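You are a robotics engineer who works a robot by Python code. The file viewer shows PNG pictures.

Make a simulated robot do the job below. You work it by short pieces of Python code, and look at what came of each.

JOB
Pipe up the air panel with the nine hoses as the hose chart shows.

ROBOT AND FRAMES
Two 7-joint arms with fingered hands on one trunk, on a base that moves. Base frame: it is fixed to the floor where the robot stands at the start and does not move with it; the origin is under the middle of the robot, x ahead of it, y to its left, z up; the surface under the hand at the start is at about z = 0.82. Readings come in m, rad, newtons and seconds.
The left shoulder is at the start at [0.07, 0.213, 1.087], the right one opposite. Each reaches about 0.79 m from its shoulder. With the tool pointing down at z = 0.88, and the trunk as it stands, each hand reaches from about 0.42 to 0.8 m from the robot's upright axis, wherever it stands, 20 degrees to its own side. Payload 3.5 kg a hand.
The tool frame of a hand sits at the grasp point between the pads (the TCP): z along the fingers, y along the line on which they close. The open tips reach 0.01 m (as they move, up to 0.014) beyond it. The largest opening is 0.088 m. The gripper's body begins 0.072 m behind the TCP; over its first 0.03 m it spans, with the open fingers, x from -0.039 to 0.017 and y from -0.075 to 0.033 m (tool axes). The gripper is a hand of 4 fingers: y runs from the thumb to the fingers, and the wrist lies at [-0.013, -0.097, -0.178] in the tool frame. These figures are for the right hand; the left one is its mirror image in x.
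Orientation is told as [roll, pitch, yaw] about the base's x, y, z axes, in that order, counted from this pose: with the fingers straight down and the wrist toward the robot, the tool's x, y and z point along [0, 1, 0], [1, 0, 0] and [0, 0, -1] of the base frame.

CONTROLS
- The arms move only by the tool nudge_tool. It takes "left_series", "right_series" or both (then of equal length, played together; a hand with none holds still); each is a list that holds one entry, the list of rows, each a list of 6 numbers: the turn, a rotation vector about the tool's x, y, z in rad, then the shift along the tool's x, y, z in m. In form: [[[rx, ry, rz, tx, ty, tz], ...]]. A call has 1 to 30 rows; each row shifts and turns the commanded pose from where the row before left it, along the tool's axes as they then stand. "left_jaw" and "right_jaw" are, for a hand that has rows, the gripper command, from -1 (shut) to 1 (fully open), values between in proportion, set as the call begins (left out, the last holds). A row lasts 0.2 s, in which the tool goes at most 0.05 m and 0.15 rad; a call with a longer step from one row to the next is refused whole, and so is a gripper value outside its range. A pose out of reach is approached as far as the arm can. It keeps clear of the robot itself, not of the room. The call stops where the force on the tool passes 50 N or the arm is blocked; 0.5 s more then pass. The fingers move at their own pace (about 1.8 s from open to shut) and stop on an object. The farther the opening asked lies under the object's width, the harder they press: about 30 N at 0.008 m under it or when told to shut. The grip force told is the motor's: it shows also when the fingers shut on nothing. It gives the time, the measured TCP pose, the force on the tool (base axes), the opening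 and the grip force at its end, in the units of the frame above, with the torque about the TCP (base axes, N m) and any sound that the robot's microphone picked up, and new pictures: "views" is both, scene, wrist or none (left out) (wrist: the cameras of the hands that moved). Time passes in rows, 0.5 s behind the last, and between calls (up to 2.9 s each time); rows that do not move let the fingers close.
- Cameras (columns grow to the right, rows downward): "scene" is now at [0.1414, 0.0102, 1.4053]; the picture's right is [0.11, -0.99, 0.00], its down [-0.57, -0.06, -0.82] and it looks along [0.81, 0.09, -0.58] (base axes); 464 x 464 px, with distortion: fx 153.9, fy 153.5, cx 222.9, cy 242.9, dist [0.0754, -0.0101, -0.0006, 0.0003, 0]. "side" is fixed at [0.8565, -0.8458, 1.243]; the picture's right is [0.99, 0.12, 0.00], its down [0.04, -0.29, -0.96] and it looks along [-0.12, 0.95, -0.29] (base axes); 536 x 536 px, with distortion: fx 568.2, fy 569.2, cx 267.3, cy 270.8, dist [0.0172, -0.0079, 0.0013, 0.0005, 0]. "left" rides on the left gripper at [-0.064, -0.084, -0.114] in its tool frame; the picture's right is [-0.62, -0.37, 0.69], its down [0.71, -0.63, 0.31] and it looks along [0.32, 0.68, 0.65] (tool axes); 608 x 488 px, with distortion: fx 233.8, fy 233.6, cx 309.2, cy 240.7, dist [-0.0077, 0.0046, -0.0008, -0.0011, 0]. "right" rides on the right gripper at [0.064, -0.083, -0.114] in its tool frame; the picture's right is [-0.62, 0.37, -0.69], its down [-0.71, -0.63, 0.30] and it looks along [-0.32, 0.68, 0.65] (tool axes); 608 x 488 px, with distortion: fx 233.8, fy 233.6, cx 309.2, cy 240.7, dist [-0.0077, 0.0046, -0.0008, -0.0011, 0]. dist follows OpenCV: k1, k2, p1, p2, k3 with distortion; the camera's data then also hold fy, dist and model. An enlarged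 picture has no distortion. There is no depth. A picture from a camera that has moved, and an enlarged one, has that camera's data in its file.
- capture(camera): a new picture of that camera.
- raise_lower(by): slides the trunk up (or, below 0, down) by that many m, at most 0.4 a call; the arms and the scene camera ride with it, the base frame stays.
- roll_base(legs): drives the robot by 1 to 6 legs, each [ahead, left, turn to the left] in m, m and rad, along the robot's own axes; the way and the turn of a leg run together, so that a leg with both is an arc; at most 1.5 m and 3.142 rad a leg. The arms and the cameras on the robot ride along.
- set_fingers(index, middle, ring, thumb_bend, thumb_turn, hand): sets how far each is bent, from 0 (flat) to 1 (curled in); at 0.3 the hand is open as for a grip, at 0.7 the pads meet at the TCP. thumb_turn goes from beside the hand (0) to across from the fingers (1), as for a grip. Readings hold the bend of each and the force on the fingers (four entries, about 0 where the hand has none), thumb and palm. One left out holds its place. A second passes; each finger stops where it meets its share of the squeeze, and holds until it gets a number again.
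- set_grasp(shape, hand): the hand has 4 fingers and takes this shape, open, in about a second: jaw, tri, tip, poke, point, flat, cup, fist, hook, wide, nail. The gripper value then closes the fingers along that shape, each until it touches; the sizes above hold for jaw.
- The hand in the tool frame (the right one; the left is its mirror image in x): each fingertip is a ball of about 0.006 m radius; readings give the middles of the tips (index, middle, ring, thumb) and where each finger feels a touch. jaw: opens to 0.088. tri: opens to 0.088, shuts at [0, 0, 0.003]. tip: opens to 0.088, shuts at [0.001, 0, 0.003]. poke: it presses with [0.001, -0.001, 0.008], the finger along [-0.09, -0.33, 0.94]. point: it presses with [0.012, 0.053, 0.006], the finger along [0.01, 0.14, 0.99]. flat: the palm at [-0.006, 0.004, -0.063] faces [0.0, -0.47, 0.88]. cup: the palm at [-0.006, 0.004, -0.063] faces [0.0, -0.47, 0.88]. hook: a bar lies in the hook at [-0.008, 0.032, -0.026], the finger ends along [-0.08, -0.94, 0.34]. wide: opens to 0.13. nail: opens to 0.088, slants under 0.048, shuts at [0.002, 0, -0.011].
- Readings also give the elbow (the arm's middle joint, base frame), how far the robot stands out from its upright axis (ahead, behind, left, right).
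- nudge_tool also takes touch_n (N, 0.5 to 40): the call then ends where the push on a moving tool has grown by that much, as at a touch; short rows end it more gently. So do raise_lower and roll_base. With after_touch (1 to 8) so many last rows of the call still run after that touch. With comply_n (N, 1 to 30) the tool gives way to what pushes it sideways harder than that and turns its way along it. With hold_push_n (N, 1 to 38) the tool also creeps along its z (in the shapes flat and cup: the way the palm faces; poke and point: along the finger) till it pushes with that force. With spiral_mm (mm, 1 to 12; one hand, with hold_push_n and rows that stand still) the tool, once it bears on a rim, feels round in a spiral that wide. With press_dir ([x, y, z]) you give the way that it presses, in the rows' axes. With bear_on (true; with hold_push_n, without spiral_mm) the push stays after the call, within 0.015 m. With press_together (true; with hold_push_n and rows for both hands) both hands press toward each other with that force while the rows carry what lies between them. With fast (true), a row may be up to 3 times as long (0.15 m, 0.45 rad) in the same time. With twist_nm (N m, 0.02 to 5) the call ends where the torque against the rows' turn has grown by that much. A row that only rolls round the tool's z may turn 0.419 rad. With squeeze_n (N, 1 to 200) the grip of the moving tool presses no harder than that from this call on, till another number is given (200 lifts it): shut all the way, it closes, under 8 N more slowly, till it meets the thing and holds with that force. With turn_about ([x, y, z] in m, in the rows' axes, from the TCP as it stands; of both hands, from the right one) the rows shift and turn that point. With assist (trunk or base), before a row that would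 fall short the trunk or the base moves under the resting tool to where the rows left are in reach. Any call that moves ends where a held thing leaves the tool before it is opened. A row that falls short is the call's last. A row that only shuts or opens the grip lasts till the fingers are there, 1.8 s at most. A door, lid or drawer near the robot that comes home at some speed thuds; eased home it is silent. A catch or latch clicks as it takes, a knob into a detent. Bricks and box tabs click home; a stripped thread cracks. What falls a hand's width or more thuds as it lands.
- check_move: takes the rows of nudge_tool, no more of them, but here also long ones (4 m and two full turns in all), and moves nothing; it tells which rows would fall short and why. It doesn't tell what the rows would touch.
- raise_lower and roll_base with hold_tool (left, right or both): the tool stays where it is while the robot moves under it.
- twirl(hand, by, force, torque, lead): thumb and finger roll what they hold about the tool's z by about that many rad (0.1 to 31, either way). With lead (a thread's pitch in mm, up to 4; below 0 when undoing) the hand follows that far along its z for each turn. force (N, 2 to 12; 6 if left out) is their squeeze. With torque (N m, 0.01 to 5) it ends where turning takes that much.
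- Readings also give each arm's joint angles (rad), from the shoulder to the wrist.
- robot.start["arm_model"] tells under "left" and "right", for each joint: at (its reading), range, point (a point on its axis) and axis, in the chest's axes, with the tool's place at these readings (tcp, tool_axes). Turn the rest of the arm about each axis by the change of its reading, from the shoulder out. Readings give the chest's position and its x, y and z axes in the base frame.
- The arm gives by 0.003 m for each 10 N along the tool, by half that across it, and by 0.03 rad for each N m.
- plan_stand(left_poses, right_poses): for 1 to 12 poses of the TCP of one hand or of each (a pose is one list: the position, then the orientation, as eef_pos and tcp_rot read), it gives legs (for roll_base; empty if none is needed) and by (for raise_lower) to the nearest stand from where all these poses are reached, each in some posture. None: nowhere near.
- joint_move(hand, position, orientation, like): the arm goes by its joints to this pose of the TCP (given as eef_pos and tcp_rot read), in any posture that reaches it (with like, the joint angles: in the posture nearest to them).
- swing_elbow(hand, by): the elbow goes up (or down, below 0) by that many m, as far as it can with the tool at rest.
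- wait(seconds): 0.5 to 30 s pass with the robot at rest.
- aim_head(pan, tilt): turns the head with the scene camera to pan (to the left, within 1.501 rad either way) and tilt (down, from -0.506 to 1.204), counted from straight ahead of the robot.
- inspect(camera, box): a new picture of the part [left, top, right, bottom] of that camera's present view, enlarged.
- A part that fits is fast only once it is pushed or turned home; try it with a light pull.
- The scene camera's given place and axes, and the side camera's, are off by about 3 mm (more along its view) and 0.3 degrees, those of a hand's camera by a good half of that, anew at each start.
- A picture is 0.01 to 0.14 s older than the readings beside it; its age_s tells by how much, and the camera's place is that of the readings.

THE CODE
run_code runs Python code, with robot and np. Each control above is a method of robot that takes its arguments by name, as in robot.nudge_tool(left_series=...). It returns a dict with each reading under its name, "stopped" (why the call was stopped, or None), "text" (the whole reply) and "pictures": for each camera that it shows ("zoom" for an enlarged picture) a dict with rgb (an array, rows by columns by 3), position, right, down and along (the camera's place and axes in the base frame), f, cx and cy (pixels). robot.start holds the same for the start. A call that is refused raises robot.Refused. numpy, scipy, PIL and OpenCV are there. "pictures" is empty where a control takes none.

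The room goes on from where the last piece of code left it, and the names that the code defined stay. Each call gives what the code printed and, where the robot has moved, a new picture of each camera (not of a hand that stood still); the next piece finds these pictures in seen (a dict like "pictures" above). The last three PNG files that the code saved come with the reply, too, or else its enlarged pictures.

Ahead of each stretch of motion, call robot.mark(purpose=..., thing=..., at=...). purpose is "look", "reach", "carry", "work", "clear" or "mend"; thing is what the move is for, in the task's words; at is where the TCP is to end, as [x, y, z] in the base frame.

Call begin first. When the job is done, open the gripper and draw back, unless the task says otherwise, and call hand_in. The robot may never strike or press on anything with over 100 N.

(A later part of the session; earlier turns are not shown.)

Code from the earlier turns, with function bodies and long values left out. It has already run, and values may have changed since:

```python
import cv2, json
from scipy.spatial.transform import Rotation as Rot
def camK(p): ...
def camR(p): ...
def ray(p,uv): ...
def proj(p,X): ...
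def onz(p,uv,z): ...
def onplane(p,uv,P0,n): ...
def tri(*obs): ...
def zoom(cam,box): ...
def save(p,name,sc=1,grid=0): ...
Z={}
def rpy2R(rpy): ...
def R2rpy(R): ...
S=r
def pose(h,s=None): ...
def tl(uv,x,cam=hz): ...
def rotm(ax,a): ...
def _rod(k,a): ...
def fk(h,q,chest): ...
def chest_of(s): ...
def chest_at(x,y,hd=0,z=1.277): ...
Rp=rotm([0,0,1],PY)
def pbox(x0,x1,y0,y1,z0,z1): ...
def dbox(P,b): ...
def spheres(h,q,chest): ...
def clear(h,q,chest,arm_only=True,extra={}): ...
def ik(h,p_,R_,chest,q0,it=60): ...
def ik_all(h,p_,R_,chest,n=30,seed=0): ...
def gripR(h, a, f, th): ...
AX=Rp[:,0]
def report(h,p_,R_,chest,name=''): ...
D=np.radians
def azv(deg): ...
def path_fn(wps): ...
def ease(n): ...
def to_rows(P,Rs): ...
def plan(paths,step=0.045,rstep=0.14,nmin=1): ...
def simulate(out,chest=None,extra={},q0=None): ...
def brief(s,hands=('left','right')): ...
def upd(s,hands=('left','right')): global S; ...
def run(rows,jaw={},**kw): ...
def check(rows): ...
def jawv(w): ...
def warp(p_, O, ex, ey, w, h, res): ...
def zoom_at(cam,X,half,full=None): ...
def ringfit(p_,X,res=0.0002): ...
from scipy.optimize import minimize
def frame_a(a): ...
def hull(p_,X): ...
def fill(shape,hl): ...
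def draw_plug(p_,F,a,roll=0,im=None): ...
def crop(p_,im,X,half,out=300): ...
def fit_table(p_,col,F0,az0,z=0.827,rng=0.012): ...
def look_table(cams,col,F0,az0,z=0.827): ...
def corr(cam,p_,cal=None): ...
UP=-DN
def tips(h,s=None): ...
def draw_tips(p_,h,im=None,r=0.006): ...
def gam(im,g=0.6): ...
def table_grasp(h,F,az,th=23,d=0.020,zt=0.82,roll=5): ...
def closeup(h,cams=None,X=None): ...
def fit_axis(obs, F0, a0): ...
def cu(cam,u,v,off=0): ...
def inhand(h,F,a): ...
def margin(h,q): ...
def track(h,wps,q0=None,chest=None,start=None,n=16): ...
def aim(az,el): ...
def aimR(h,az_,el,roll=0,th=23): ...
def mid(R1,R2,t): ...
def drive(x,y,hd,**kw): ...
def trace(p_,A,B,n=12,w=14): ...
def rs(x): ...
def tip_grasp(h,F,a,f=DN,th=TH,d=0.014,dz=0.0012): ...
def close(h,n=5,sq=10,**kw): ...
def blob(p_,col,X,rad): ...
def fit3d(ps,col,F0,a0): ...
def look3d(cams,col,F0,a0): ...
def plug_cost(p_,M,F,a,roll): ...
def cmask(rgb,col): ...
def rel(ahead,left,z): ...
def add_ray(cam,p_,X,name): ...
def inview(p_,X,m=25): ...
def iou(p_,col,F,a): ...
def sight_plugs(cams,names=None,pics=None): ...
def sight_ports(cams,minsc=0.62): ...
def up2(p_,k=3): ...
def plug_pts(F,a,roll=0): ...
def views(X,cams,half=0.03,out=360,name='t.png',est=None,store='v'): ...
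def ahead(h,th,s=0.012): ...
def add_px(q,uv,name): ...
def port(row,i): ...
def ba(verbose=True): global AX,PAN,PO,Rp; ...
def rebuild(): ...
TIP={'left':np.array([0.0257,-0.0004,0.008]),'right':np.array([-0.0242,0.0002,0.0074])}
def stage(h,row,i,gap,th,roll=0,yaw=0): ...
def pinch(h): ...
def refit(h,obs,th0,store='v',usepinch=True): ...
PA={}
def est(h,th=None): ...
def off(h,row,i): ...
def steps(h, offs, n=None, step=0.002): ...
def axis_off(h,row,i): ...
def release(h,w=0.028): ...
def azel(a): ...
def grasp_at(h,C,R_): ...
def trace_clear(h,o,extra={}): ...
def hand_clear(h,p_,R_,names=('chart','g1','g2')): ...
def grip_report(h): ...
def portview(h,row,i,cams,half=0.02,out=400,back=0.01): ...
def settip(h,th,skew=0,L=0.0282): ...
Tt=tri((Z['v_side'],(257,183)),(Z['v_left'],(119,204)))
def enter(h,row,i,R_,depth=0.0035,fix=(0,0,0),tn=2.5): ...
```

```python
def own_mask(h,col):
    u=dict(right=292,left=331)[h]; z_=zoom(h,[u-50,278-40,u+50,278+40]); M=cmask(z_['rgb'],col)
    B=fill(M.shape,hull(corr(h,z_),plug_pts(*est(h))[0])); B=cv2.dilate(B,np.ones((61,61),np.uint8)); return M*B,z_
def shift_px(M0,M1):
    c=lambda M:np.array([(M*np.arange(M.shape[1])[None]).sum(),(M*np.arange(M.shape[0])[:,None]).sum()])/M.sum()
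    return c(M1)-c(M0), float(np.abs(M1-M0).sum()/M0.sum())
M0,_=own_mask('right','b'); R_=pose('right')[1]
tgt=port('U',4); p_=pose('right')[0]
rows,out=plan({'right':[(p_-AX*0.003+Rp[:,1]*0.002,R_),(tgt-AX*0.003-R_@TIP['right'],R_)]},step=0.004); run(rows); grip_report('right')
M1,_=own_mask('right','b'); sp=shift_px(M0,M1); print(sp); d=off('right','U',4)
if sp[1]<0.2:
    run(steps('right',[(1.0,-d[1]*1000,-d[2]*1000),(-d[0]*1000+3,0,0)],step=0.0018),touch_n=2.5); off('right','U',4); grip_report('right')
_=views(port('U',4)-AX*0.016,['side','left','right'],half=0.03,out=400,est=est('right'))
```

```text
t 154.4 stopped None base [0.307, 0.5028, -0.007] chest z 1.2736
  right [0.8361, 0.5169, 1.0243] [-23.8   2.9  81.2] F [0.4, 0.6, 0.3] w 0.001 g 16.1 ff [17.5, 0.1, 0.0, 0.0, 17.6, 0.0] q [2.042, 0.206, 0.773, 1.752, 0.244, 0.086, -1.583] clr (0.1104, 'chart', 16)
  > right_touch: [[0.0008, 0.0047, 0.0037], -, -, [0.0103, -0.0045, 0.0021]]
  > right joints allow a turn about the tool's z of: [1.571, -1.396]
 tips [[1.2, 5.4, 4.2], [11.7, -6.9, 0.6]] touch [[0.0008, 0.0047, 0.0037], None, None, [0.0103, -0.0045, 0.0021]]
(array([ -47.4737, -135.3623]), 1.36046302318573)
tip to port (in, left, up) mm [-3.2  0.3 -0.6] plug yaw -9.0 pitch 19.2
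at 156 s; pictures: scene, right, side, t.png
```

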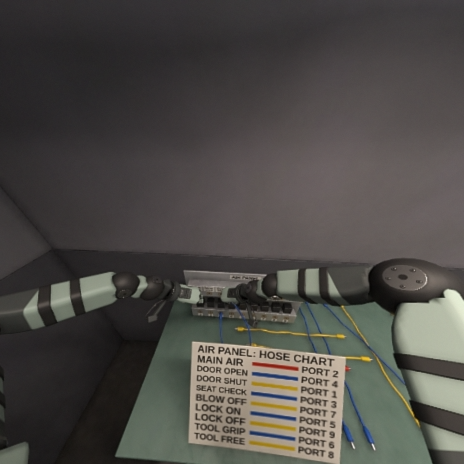

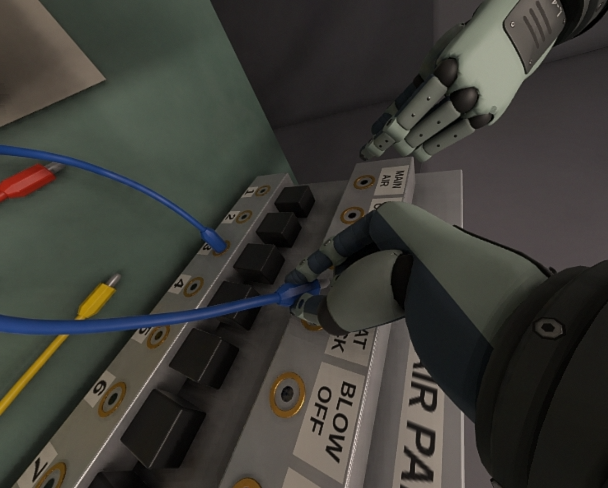

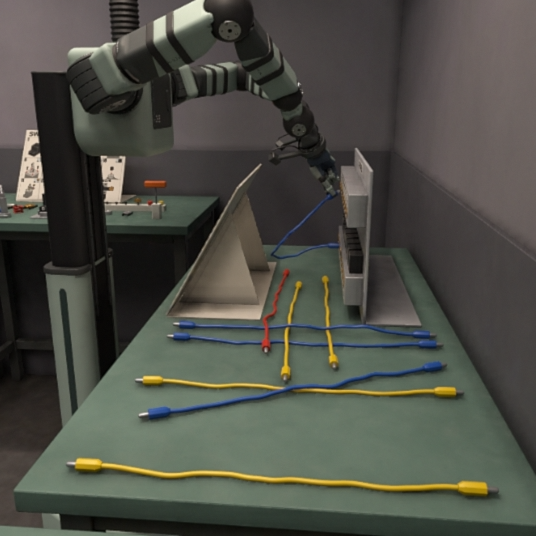

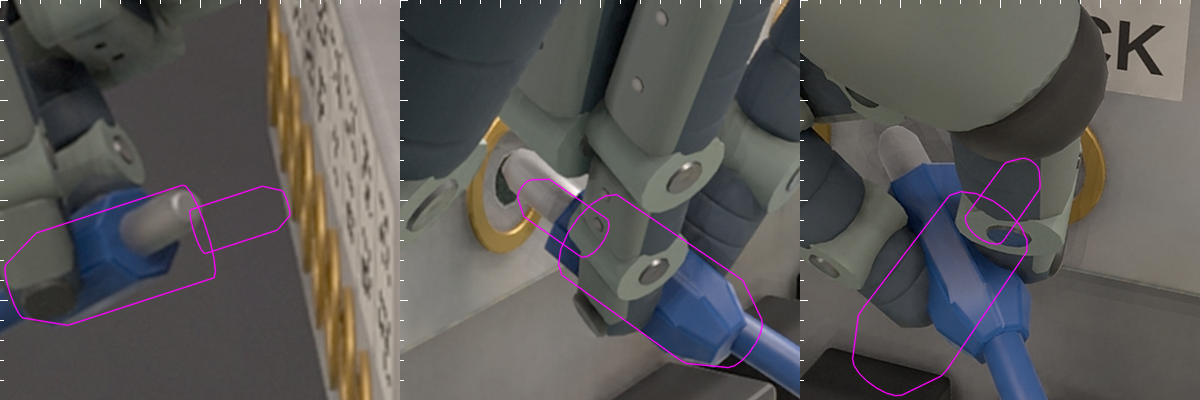

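```python
close('right',n=5,sq=7); grip_report('right')
_=views(port('U',4)-AX*0.022,['side','left','right'],half=0.03,out=400,est=est('right'))
```

```text
t 159.8 stopped None base [0.307, 0.5028, -0.007] chest z 1.2736
  right [0.8363, 0.5166, 1.0244] [-23.9   2.9  81.2] F [-0.2, 0.5, -1.1] w 0.002 g 7.5 ff [8.5, 0.0, 0.0, 0.0, 8.7, 0.1] q [2.044, 0.206, 0.773, 1.752, 0.244, 0.086, -1.583] clr (0.1111, 'chart', 16)
  > left_mean force: [-0.21, 0.02, 0.23]
  > right_mean force: [-0.06, 0.12, -0.17]
  > right_touch: [[0.0013, 0.0053, 0.0045], -, -, [0.0004, -0.0076, 0.0029]]
  > right joints allow a turn about the tool's z of: [1.571, -1.396]
 tips [[0.7, 6.1, 3.9], [0.7, -12.4, 3.3]] touch [[0.0013, 0.0053, 0.0045], None, None, [0.0004, -0.0076, 0.0029]]
at 161 s; pictures: scene, side, t.png
```

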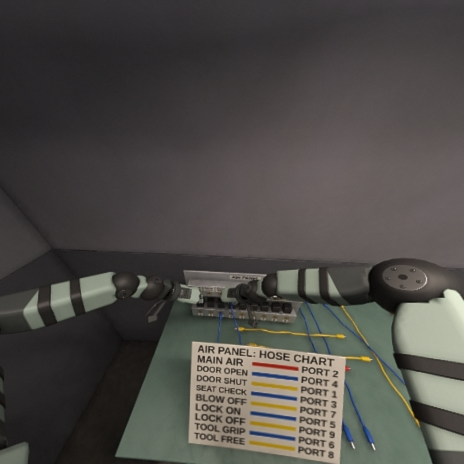

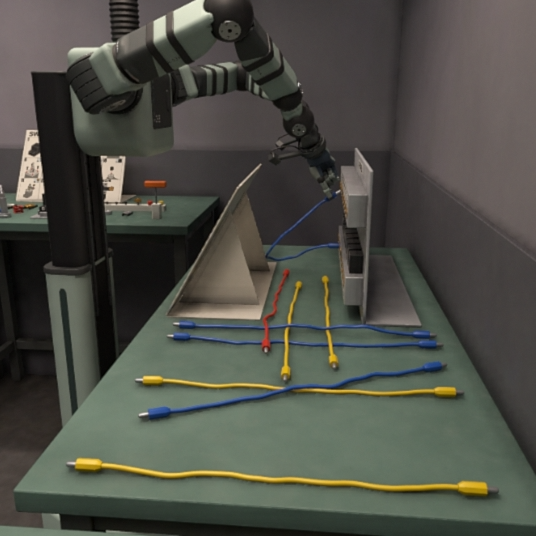

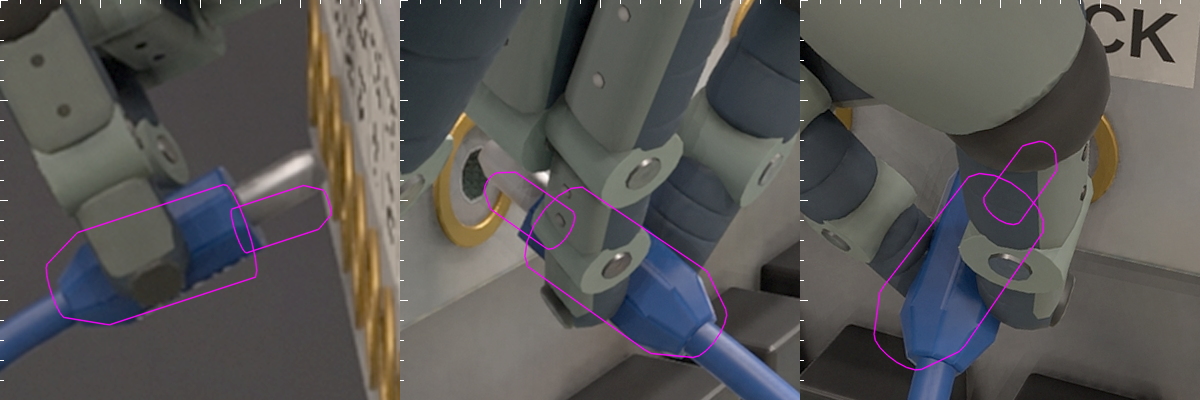

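```python
import time
_CI=np.array([[np.cos(k*np.pi/6),np.sin(k*np.pi/6)] for k in range(12)])
def pproj(q,X):
    c_=(X-q['position'])@q['_R'].T; return c_[:,:2]/c_[:,2:]*q['f']+[q['cx'],q['cy']]
def edge_pts(q,col,C,rad=0.024):
    q['_R']=camR(q); M=(cmask(q['rgb'],col)>0.5).astype(np.uint8); M=cv2.morphologyEx(M,cv2.MORPH_OPEN,np.ones((3,3),np.uint8))
    cs,_=cv2.findContours(M,cv2.RETR_LIST,cv2.CHAIN_APPROX_NONE); k=np.linalg.norm(C-q['position'])/q['f']; q['_mm']=k*1000
    if not cs: return np.zeros((0,2))
    P=np.vstack([c_[:,0] for c_ in cs]).astype(float); H,W=M.shape
    P=P[(P>1).all(1)&(P[:,0]<W-2)&(P[:,1]<H-2)]; P=P[np.linalg.norm(P-pproj(q,C[None]),axis=1)*k<rad]
    return P[::max(1,int(0.0006/k))]
def sil_cost(q,P,F,a,b_,c_,sig):
    ci=_CI[:,:1]*b_+_CI[:,1:]*c_
    X=np.vstack([F+ci*0.0076,F-a*0.0235+ci*0.0076,F-a*0.0298+ci*0.0043,F-a*0.0298,F-a*0.05]); uv=pproj(q,X)
    Hl=uv[:36][cv2.convexHull(uv[:36].astype(np.float32),returnPoints=False).ravel()]; E=np.roll(Hl,-1,0)-Hl; N=np.c_[E[:,1],-E[:,0]]; N/=np.linalg.norm(N,axis=1)[:,None]+1e-9
    d=((P@N.T)-(Hl*N).sum(1)).max(1)*q['_mm']
    t=uv[37]-uv[36]; t/=np.linalg.norm(t); w=(P-uv[36])*q['_mm']; s=w@t; lat=np.abs(w@[-t[1],t[0]])
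    hose=(s>-1)&(lat<4.2+0.45*np.maximum(s,0))&(d>0)
    return float(np.sum(np.where(hose,0,np.where(d>0,np.minimum(d/sig,2.5)**2*0.35,0)-np.exp(-0.5*(d/sig)**2))))
def autofit(qs,col,F0,a0,pin=None,starts=((0,0),(10,0),(-10,0),(0,12),(0,-8))):
    C0=F0-a0*0.015; Ps=[edge_pts(q,col,C0) for q in qs]; a0,b0,c0=frame_a(a0)
    def un(x): a=a0+(x[3]*b0+x[4]*c0)/20; a,b_,c_=frame_a(a); return C0+x[:3]/1000+a*0.015,a,b_,c_
    def f(x,sig):
        F,a,b_,c_=un(x); r_=sum(sil_cost(q,P,F,a,b_,c_,sig) for q,P in zip(qs,Ps) if len(P))
        if pin is not None: d=pin-F; d=d-(d@a)*a; r_+=1.5*(d@d)*1e6
        return r_
    c_=[np.array([0,0,0,20*np.tan(D(u)),20*np.tan(D(v))]) for u,v in starts]; x=min(c_,key=lambda x:f(x,2.0))
    for sig,st in ((1.6,2.0),(0.5,0.6)):
        r_=minimize(f,x,args=(sig,),method='Nelder-Mead',options=dict(initial_simplex=x+np.vstack([np.zeros(5),np.eye(5)*st]),xatol=.08,fatol=.3,maxfev=220)); x=r_.x
    F,a,_,_=un(x); return F,a,r_.fun
t0=time.time(); qs=[Z['v_'+c_] for c_ in ('side','left','right')]
Fa,aa,sc_=autofit(qs,'b',*est('right'),pin=pinch('right')); print(time.time()-t0,sc_)
Fm,am,e=fit_axis([(Z['v_side'],(313,160),0.014),(Z['v_side'],(62,305),-0.0298),(Z['v_left'],(80,148),0.014),(Z['v_left'],(305,338),-0.0298),(Z['v_right'],(138,360),-0.0298)],*est('right'))
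print(azel(aa),azel(am),e,((Fa+aa*0.014-Fm-am*0.014)*1000).round(1),(Rp.T@(Fm+am*0.014-port('U',4))*1000).round(1))
save(np.hstack([draw_plug(q,Fa,aa,im=gam(q['rgb'],0.7)) for q in qs]),'t.png')
```

```text
0.14736366271972656 -148.08104668917412
(0.9, 29.5) (5.8, 31.3) 2.0488925507575164 [ 1.3 -2.9 -1.3] [-4.4  4.7  5.9]
at 161 s; pictures: t.png
```

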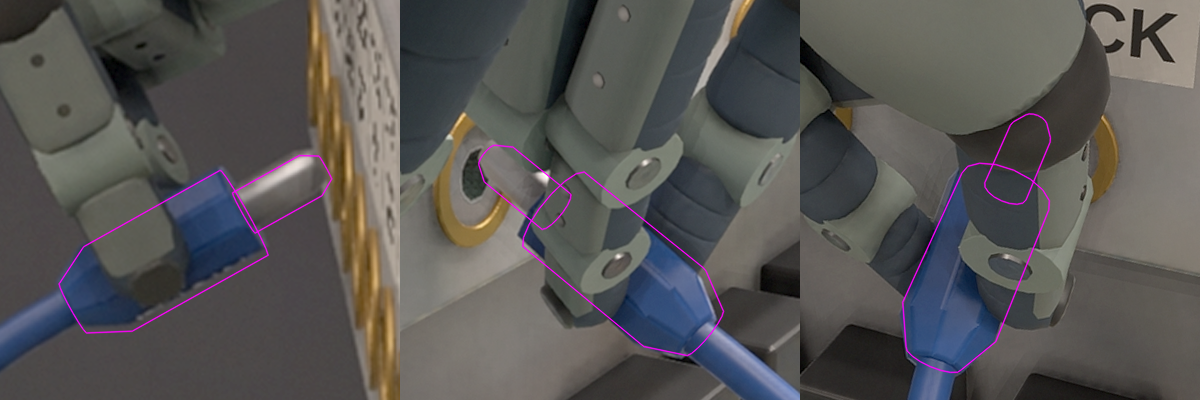

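```python
FU={}
def vpic(c_,X,half=0.03,out=300):
    key=(c_,S['time'] if c_!='side' else 0)
    if key not in FU: FU[key]=robot.capture(camera=c_)['pictures'][c_]; FU[key].pop('_k',None)
    fu=FU[key]
    if not inview(fu,X,10): return None
    dist=np.linalg.norm(X-fu['position']); z_=corr(c_,zoom_at(c_,X,max(dict(scene=30,side=40).get(c_,38),fu['f']*half/dist*1.5),fu))
    o_=z_['position']; al=(X-o_)/np.linalg.norm(X-o_); rt=np.cross(al,UP); rt/=np.linalg.norm(rt); dn=np.cross(al,rt)
    q=dict(position=o_,right=rt,down=dn,along=al,f=np.linalg.norm(X-o_)/(2*half/out),cx=(out-1)/2,cy=(out-1)/2,rgb=warp(z_,X,rt,dn,2*half,2*half,2*half/out*0.99999),src=z_,cam=c_); Z['v_'+c_]=q; return q
SHOTS=[]
def measure(h,col,cams,row=None,i=None,usepin=True):
    F0,a0=est(h); F0=pinch(h)+a0*min(0.017,max(0.011,(F0-pinch(h))@a0)); qs=[q for q in (vpic(c_,F0-a0*0.008) for c_ in cams) if q is not None]
    F,a,sc_=autofit(qs,col,F0,a0,pin=pinch(h) if usepin else None); Ft,at=inhand(h,F,a); TIP[h]=Ft+at*0.014; PA[h]=at
    print('  score %.0f pinch behind front %.1f'%(sc_,(F-pinch(h))@a*1000)); SHOTS.append(np.hstack([draw_plug(q,F,a,im=gam(q['rgb'],0.7)) for q in qs]))
    return off(h,row,i) if row else None
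def show(name='t.png'):
    W=max(s.shape[1] for s in SHOTS); save(np.vstack([np.pad(s,((0,0),(0,W-s.shape[1]),(0,0))) for s in SHOTS[-3:]]),name); SHOTS.clear()
def lineup(h,row,i,R_,gap=0.0025):
    rows,_=plan({h:[(port(row,i)-AX*gap-R_@TIP[h],R_)]},step=0.004,rstep=0.05); run(rows)
def feed(h,d,depth=3.5,tn=2.5):
    run(steps(h,[(0.3,-d[1]*1000,-d[2]*1000),(-d[0]*1000+depth-0.3,0,0)],step=0.0018),touch_n=tn)
cams=['side','left','right']
close('right',n=1,sq=9)
d=measure('right','b',cams,'U',4)
pitch=azel(est('right')[1])[1]
if pitch<38:
    lineup('right','U',4,aimR('right',-6,0,-3,19))
    d=measure('right','b',cams,'U',4)
    if np.abs(d[1:]).max()<0.004:
        feed('right',d); d=measure('right','b',cams,'U',4)
grip_report('right'); show()
```

```text
t 161.1 stopped None base [0.307, 0.5028, -0.007] chest z 1.2736
  right [0.8363, 0.5166, 1.0244] [-23.9   2.9  81.2] F [0.5, 0.1, -0.3] w 0.0 g 8.8 ff [8.5, 0.0, 0.1, 0.0, 8.7, 0.0] q [2.044, 0.206, 0.773, 1.752, 0.244, 0.086, -1.583] clr (0.1111, 'chart', 16)
  > left_mean force: [-0.99, -0.06, -0.26]
  > right_mean force: [-0.54, -0.27, 0.19]
  > right_touch: [[0.0008, 0.005, 0.0037], -, -, [0.0, -0.0088, 0.0041]]
  > right joints allow a turn about the tool's z of: [1.571, -1.396]
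right F_tool [-13.6   3.1   2.2] tip_tool [-26.5   8.5   2. ] theta -1.1  skew 22.8
  score -87 pinch behind front 15.6
tip to port (in, left, up) mm [-3.2  9.7  1.6] plug yaw 15.4 pitch 21.6
t 163.4 stopped None base [0.307, 0.5028, -0.007] chest z 1.2736
  right [0.8381, 0.5051, 1.025] [-19.3   3.4  84.2] F [0.3, 0.1, -0.1] w 0.0024 g 9.1 ff [9.4, 0.0, 0.0, 0.0, 9.4, 0.1] q [2.039, 0.236, 0.759, 1.696, 0.223, -0.072, -1.618] clr (0.1078, 'plate', 16)
  > right_touch: [[0.0049, 0.0045, 0.0044], -, -, [0.0001, -0.0074, 0.0028]]
  > right joints allow a turn about the tool's z of: [1.92, -1.571]
right F_tool [-12.2   4.3   3. ] tip_tool [-25.3   9.1   3. ] theta 0.2  skew 20.2
  score -93 pinch behind front 15.8
tip to port (in, left, up) mm [-2.  -0.1 -1.4] plug yaw 14.7 pitch 16.6
t 165.6 stopped None base [0.307, 0.5028, -0.007] chest z 1.2736
  right [0.8443, 0.5055, 1.0264] [-19.3   3.4  84.2] F [-0.6, -1.0, -1.0] w 0.0017 g 9.3 ff [9.0, 0.0, 0.0, 0.0, 9.5, 0.0] q [2.035, 0.23, 0.759, 1.672, 0.222, -0.091, -1.62] clr (0.1043, 'plate', 16)
  > right_touch: [[0.0017, 0.0047, 0.0043], -, -, [0.003, -0.0083, 0.0029]]
  > right joints allow a turn about the tool's z of: [1.92, -1.571]
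right F_tool [-10.7  -2.8  -0.7] tip_tool [-24.1  -4.1  -4.3] theta -15.3  skew -5.2
  score -107 pinch behind front 13.4
tip to port (in, left, up) mm [ -1.  -12.1   7.4] plug yaw -11.5 pitch 34.7
 tips [[1.8, 7.5, 4.1], [2.3, -11.6, 3.3]] touch [[0.0017, 0.0047, 0.0043], None, None, [0.003, -0.0083, 0.0029]]
at 166 s; pictures: scene, right, side, t.png
```

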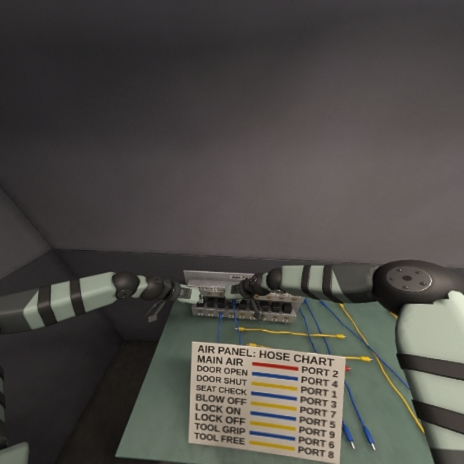

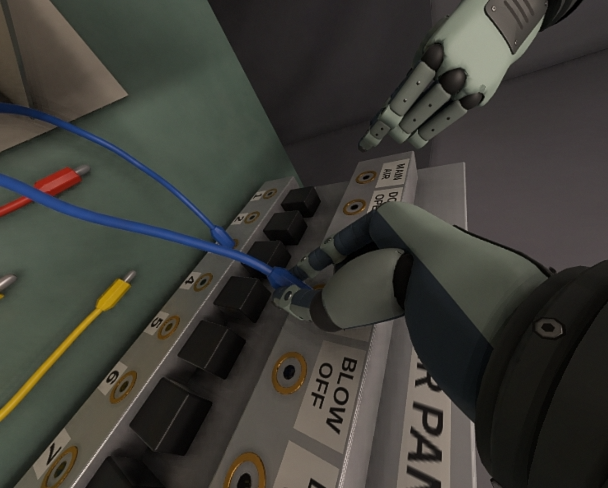

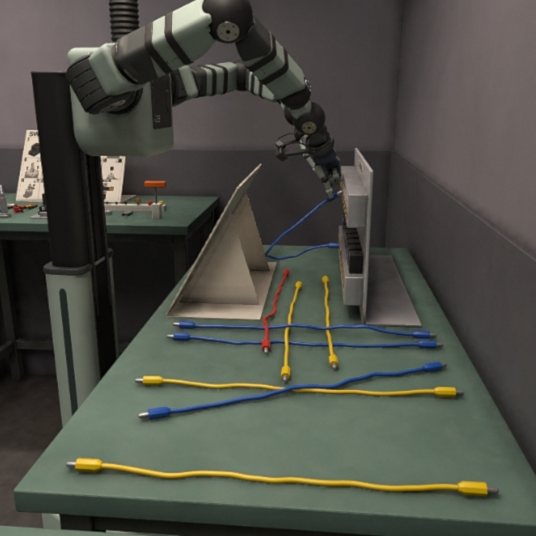

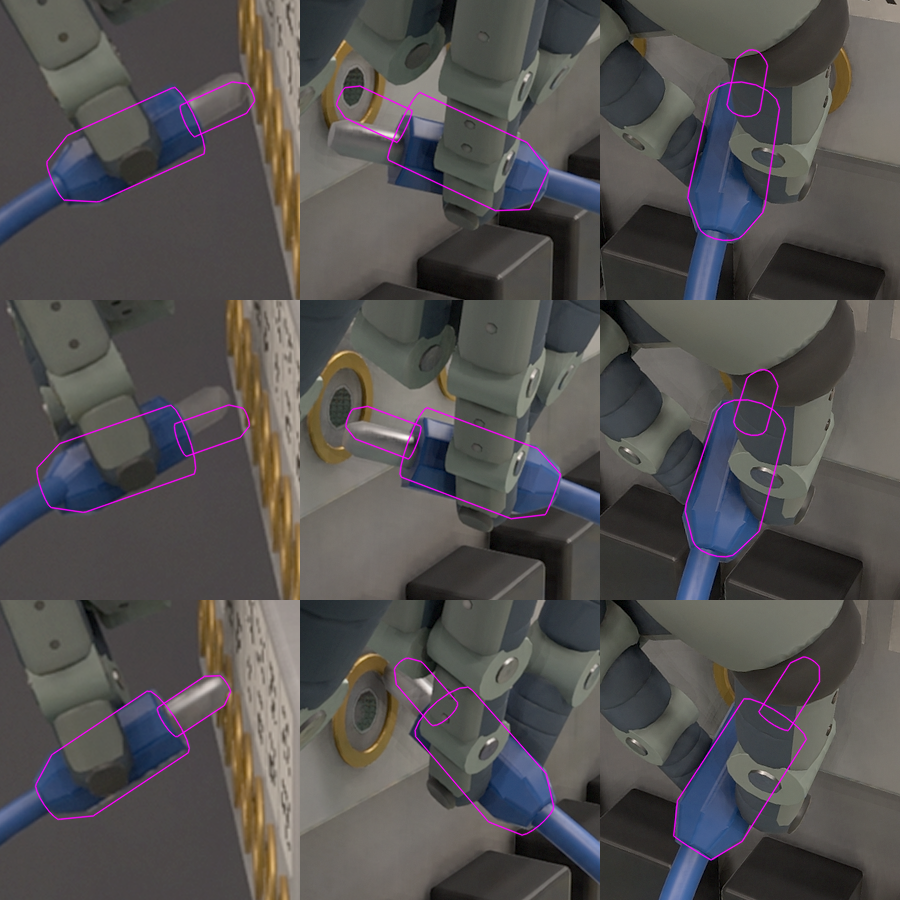

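```python
robot.mark(purpose='mend',thing='blue hose plug at SEAT CHECK',at=list(port('U',4)-AX*0.027-UP*0.016))
c_=port('U',4)-AX*0.028-UP*0.020
gp,gR=grasp_at('right',c_,aimR('right',1.5,0,-3,26)); gp=gp+gR[:,1]*0.002
rows,out=plan({'right':[(gp,gR)]},step=0.005,rstep=0.05); simulate(out)
rows['right']+=[[0.0]*6]*5
run(rows,{'right':-1},squeeze_n=4.5); grip_report('right')
settip('right',-14,0)
for k in range(2): d=measure('right','b',cams,'U',4)
show()
```

```text
sim right n 5 err 0.0001 clear (-0.0002, 'up', 25) limit margin 0.63 q [ 2.01  0.23  0.72  1.72  0.12 -0.   -1.8 ]
 arm-arm 0.054
t 167.9 stopped None base [0.307, 0.5028, -0.007] chest z 1.2736
  right [0.8358, 0.5137, 1.0133] [-25.8   2.6  91.3] F [0.1, -0.2, -0.6] w 0.0024 g 4.8 ff [5.9, 0.0, 0.0, 0.0, 6.0, 0.1] q [2.014, 0.237, 0.721, 1.737, 0.117, 0.01, -1.792] clr (0.1052, 'chart', 16)
  > left_mean force: [-0.14, -0.18, 0.07]
  > right_mean force: [-0.14, -0.34, -0.31]
  > right_touch: [[0.0013, 0.0048, 0.0031], -, -, [-0.0002, -0.0083, 0.003]]
  > right joints allow a turn about the tool's z of: [1.396, -1.396]
 tips [[1.2, 6.9, 4.0], [-0.1, -12.3, 2.6]] touch [[0.0013, 0.0048, 0.0031], None, None, [-0.0002, -0.0083, 0.003]]
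right F_tool [-14.6  -1.1  -1. ] tip_tool [-28.1  -0.   -4.6] theta -14.6  skew 4.5
  score -160 pinch behind front 15.9
tip to port (in, left, up) mm [-6.6  3.1 -1.7] plug yaw 7.7 pitch 39.9
right F_tool [-14.6  -1.   -1.5] tip_tool [-28.1   0.4  -4.9] theta -14.3  skew 6.0
  score -138 pinch behind front 15.9
tip to port (in, left, up) mm [-6.9  3.6 -1.4] plug yaw 9.5 pitch 39.5
at 168 s; pictures: scene, right, side, t.png
```

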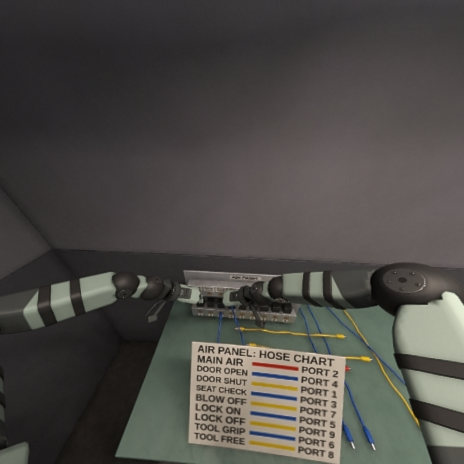

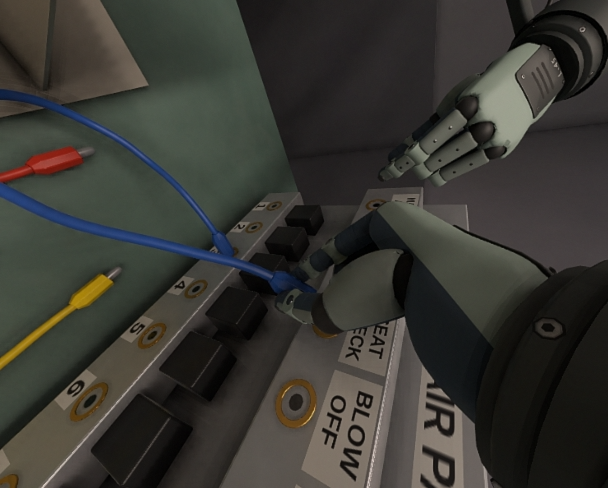

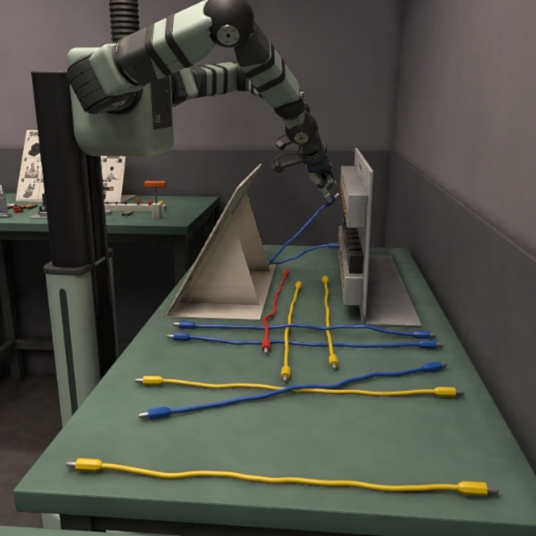

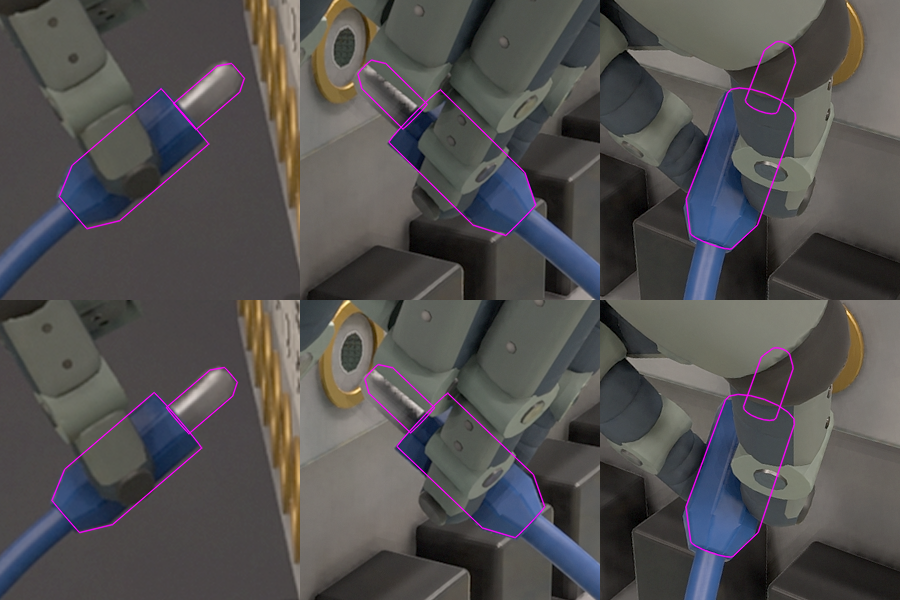

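```python
robot.mark(purpose='work',thing='blue hose into SEAT CHECK',at=list(port('U',4)-AX*0.014))
d=np.array([-6.75,3.3,-1.5])
run(steps('right',[(-2.0-d[0],-d[1]-0.3,-1.2-d[2]),(4.2,0.4,2.6)],step=0.0018),touch_n=2.5); off('right','U',4); grip_report('right')
d=measure('right','b',cams,'U',4); show()
```

```text
t 169.8 stopped None base [0.307, 0.5028, -0.007] chest z 1.2737
  right [0.8446, 0.5113, 1.0175] [-25.8   2.6  91.2] F [-0.8, -0.7, 0.0] w 0.0017 g 4.5 ff [5.3, 0.1, 0.0, 0.1, 6.0, 0.0] q [2.004, 0.248, 0.731, 1.702, 0.129, -0.023, -1.806] clr (0.1018, 'plate', 16)
  > right_touch: [[0.0016, 0.0049, 0.004], -, -, [-0.0007, -0.0084, 0.0029]]
  > right joints allow a turn about the tool's z of: [1.396, -1.396]
tip to port (in, left, up) mm [1.9 0.9 2.8] plug yaw 9.3 pitch 39.5
 tips [[1.2, 6.5, 3.7], [-0.8, -13.3, 2.6]] touch [[0.0016, 0.0049, 0.004], None, None, [-0.0007, -0.0084, 0.0029]]
right F_tool [-14.   -2.6  -0.7] tip_tool [-27.3  -1.2  -4.7] theta -16.7  skew 5.5
  score -136 pinch behind front 14.7
tip to port (in, left, up) mm [ 1.3 -0.8  2.4] plug yaw 9.2 pitch 41.9
at 170 s; pictures: scene, right, side, t.png
```

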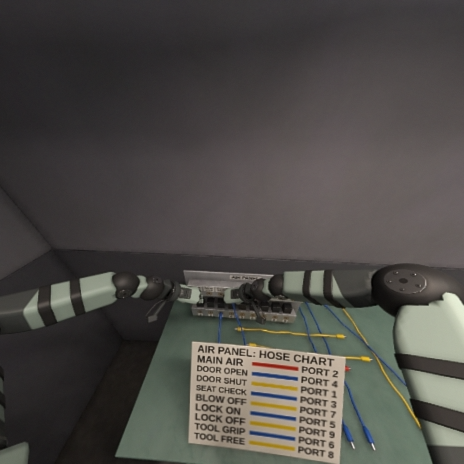

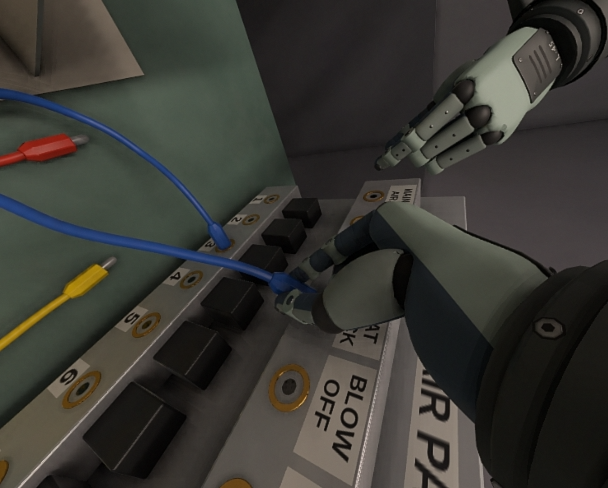

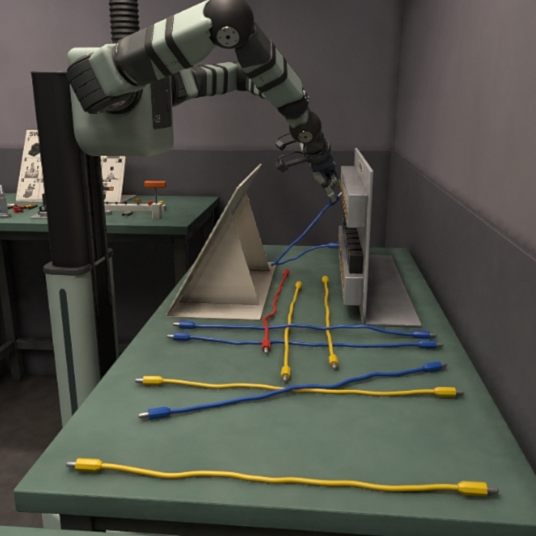

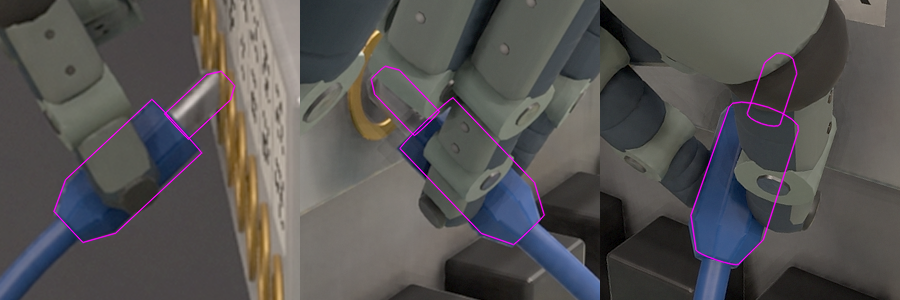

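```python
def level(h,row,i,R2,depth=6.0,tn=6,bias=1.0):
    F,a=est(h); p_,R_=pose(h); L=(F+a*0.014-pinch(h))@a; c0=F+a*(0.014-L); ct=R_.T@(c0-p_); t0=Rp.T@(F+a*0.014-port(row,i))
    ang=np.arccos(a@AX); n=max(3,int(np.ceil(max(ang*L/0.002,Rot.from_matrix(R_.T@R2).magnitude()/0.04)))); P=[p_];Rs=[R_]
    for t in np.arange(1,n+1)/n:
        at=a*(1-t)+AX*t; at/=np.linalg.norm(at); tp=t0*(1-t)+np.array([depth/1000,0,0])*t+np.array([bias/1000,0,0])*min(1,3*t)*(1-t); Rt=mid(R_,R2,t)
        P.append(port(row,i)+Rp@tp-at*L-Rt@ct); Rs.append(Rt)
    run({h:to_rows(np.array(P),Rs)},touch_n=tn)
    p_,R_=pose(h); PA[h]=R_.T@AX; TIP[h]=ct+PA[h]*L
level('right','U',4,aimR('right',1.7,0,-3,30)); grip_report('right')
d=measure('right','b',cams,'U',4); show()
```

```text
t 172.5 stopped None base [0.307, 0.5028, -0.007] chest z 1.2737
  right [0.8421, 0.5147, 1.0327] [-30.    3.   91.8] F [0.6, 0.1, 0.3] w 0.0035 g 4.8 ff [6.0, 0.0, 0.0, 0.0, 6.0, 0.0] q [2.054, 0.248, 0.733, 1.77, 0.127, 0.056, -1.824] clr (0.1129, 'chart', 16)
  > right_touch: [[0.0008, 0.0052, 0.0041], -, -, [-0.0009, -0.0087, 0.0031]]
  > right joints allow a turn about the tool's z of: [1.396, -1.396]
 tips [[1.0, 6.2, 4.7], [-1.4, -12.3, 3.4]] touch [[0.0008, 0.0052, 0.0041], None, None, [-0.0009, -0.0087, 0.0031]]
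right F_tool [-14.9  -1.1  -2.4] tip_tool [-27.9   0.6  -7.3] theta -20.5  skew 7.0
  score -137 pinch behind front 16.1
tip to port (in, left, up) mm [-3.2  5.1 21.6] plug yaw 14.5 pitch 49.4
at 173 s; pictures: scene, right, side, t.png
```

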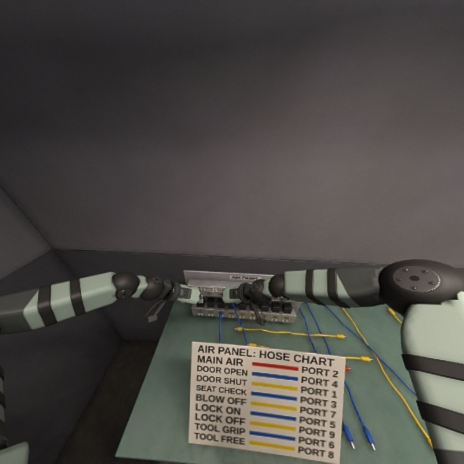

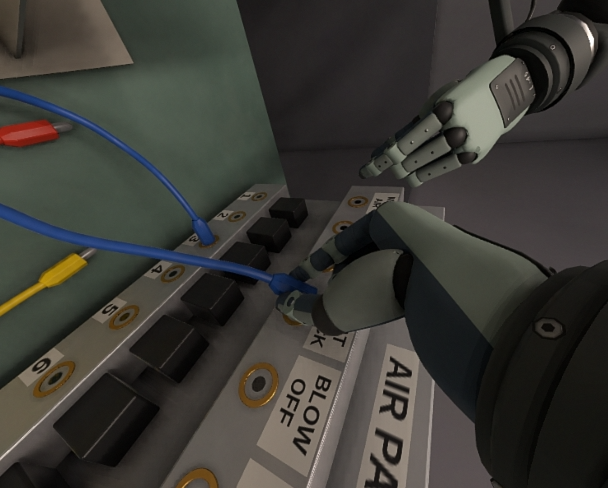

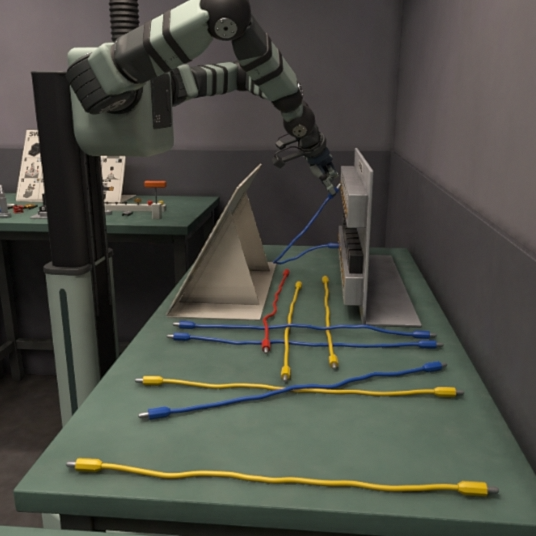

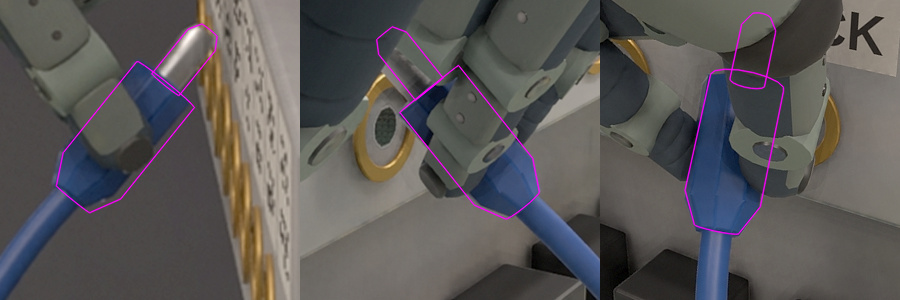

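```python
p_,R_=pose('right'); MO=(np.array([0.815,0.185,0.865]),aimR('right',-35,0,0,22))
robot.mark(purpose='mend',thing='blue hose plug for SEAT CHECK',at=list(MO[0]))
rows,out=plan({'right':[(np.array([0.828,0.47,1.0]),aimR('right',0,0,-3,24)),(np.array([0.826,0.28,0.91]),aimR('right',-12,0,0,22)),MO]},step=0.03,rstep=0.1); simulate(out); trace_clear('right',out['right'])
run(rows); grip_report('right')
settip('right',-15,0); measure('right','b',['side','right']); show()
```

```text
sim right n 16 err 0.0001 clear (0.0119, 'up', 25) limit margin 0.65 q [ 1.73  0.91  0.41  1.64 -0.19  0.1  -2.  ]
 arm-arm 0.054
right 12up25 14up25 19up25 22up25 23up25 23up25 26up25 31up23 30up23 32up23 32so25 33so25 32lo29 31lo29 31lo29 32lo29 32lo29
t 177.6 stopped None base [0.307, 0.5028, -0.007] chest z 1.2711
  right [0.8152, 0.1876, 0.8673] [-21.9   0.1  55. ] F [-1.6, 0.2, 0.1] w 0.0034 g 4.6 ff [5.9, 0.0, 0.1, 0.0, 5.9, 0.0] q [1.758, 0.915, 0.408, 1.672, -0.173, 0.11, -2.002] clr (0.0482, 'chart', 16)
  > right_touch: [[0.0006, 0.0051, 0.0035], -, -, [0.0004, -0.0077, 0.0026]]
  > right joints allow a turn about the tool's z of: [3.316, -2.618]
 tips [[1.0, 6.2, 4.7], [-0.7, -13.1, 3.3]] touch [[0.0006, 0.0051, 0.0035], None, None, [0.0004, -0.0077, 0.0026]]
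right F_tool [-16.   -3.8   1.4] tip_tool [-29.9  -3.3  -0.2] theta -6.8  skew 2.2
  score 31 pinch behind front 16.3
at 178 s; pictures: scene, right, side, t.png
```

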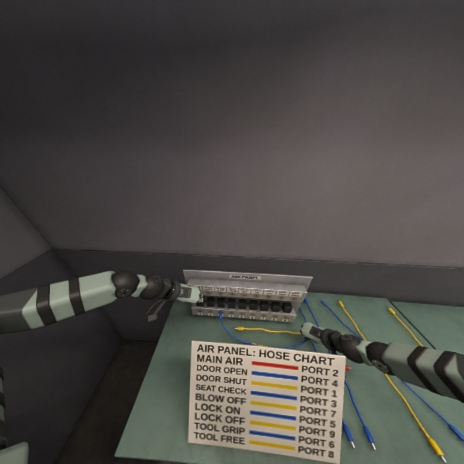

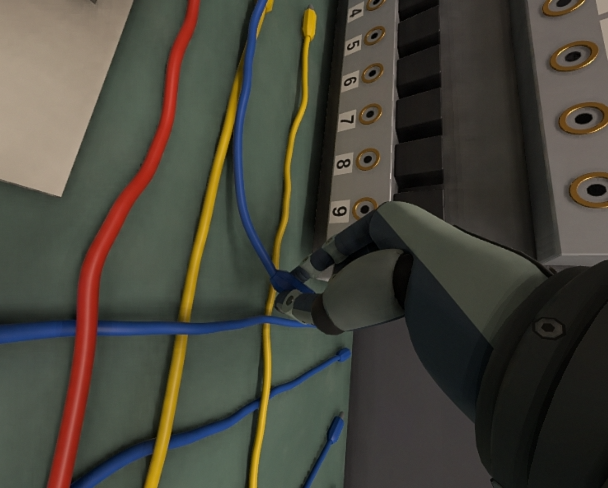

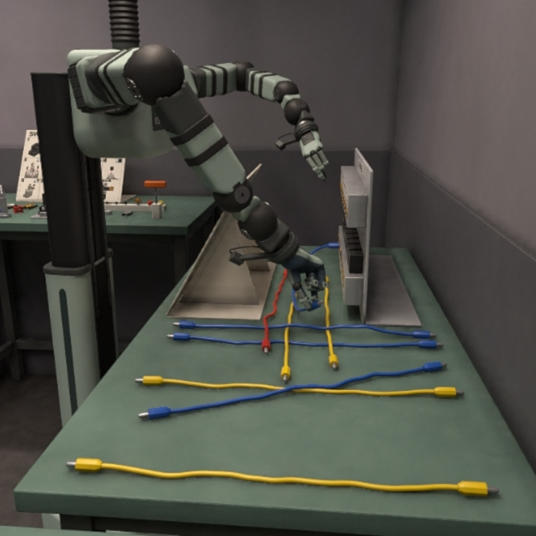

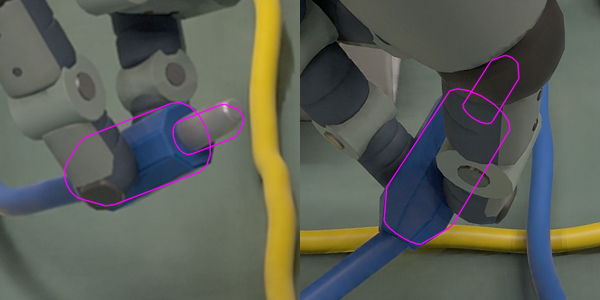

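```python
print(S['right_bend'])
upd(robot.set_fingers(middle=0.83,hand='right'),('right',)); print(S['right_bend'],S['right_fingertips'],S['right_shape'])
_=views(pinch('right')+UP*0.008,['side','right','left'],half=0.036,out=400)
```

```text
[0.66, 0.99, 1.0, 0.66, 1.0]
t 178.5 stopped None base [0.307, 0.5028, -0.007] chest z 1.2711
  right [0.8156, 0.1869, 0.8657] [-21.9   0.1  55. ] F [-0.4, 0.4, -0.7] w 0.0055 g 4.4 ff [4.4, 0.0, 0.0, 0.0, 4.3, 0.0] q [1.754, 0.913, 0.41, 1.669, -0.176, 0.11, -2.002] clr (0.0486, 'chart', 16)
  > left_mean force: [0.23, -0.1, 0.13]
  > right_mean force: [-0.04, 0.35, -0.25]
  > right_touch: [[0.0009, 0.0054, 0.0033], -, -, [0.0, -0.0079, 0.0037]]
[0.65, 0.96, 1.0, 0.66, 1.0] [[0.0011, 0.0073, 0.0038], [-0.0077, -0.0035, -0.0427], [-0.0212, -0.0037, -0.0539], [-0.0007, -0.0131, 0.0033]] fingers
at 179 s; pictures: scene, side, t.png
```

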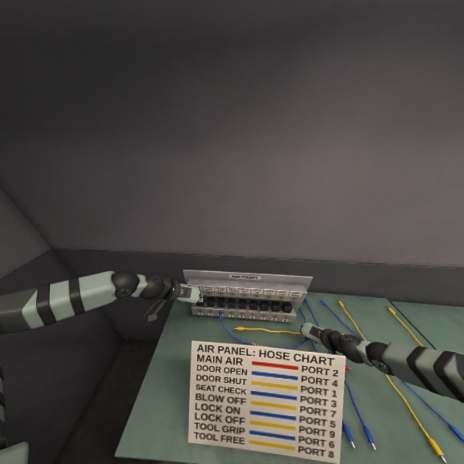

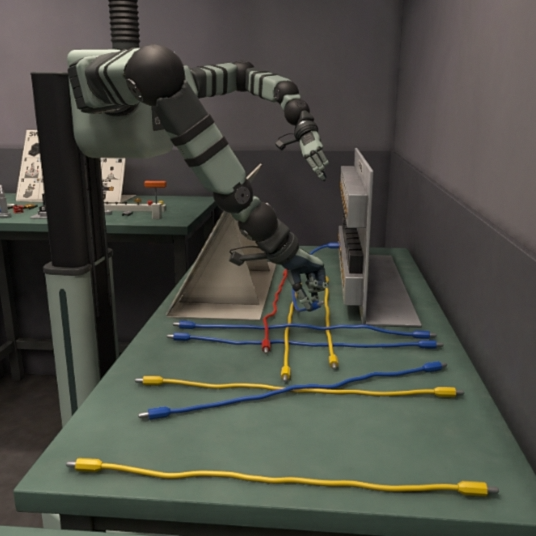

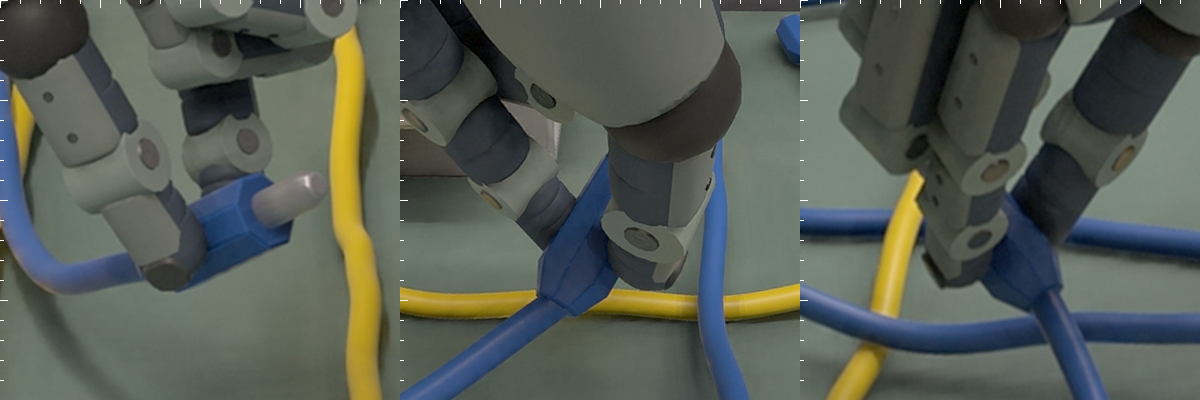

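```python
upd(robot.wait(seconds=1.0),('right',)); print(S['right_bend'],S['right_fingertips'],S['right_shape'])
_=views(pinch('right')+UP*0.015,['side','right','left'],half=0.04,out=400)
```

```text
t 179.6 stopped None base [0.307, 0.5028, -0.007] chest z 1.2711
  right [0.8156, 0.1869, 0.8658] [-22.1   0.1  55. ] F [0.5, 0.4, -0.4] w 0.0055 g 4.2 ff [4.6, 0.0, 0.0, 0.0, 4.4, 0.0] q [1.754, 0.913, 0.408, 1.67, -0.176, 0.11, -2.002] clr (0.0484, 'chart', 16)
  > left_mean force: [-0.14, 0.08, -0.2]
  > right_mean force: [-0.07, 0.3, -0.38]
  > right_touch: [[0.0014, 0.0053, 0.0046], -, -, [0.0001, -0.0086, 0.0032]]
[0.65, 0.95, 1.0, 0.66, 1.0] [[0.0011, 0.0073, 0.0038], [-0.0084, -0.0031, -0.0415], [-0.0212, -0.0037, -0.0539], [-0.0007, -0.0131, 0.0033]] fingers
at 180 s; pictures: scene, side, t.png
```

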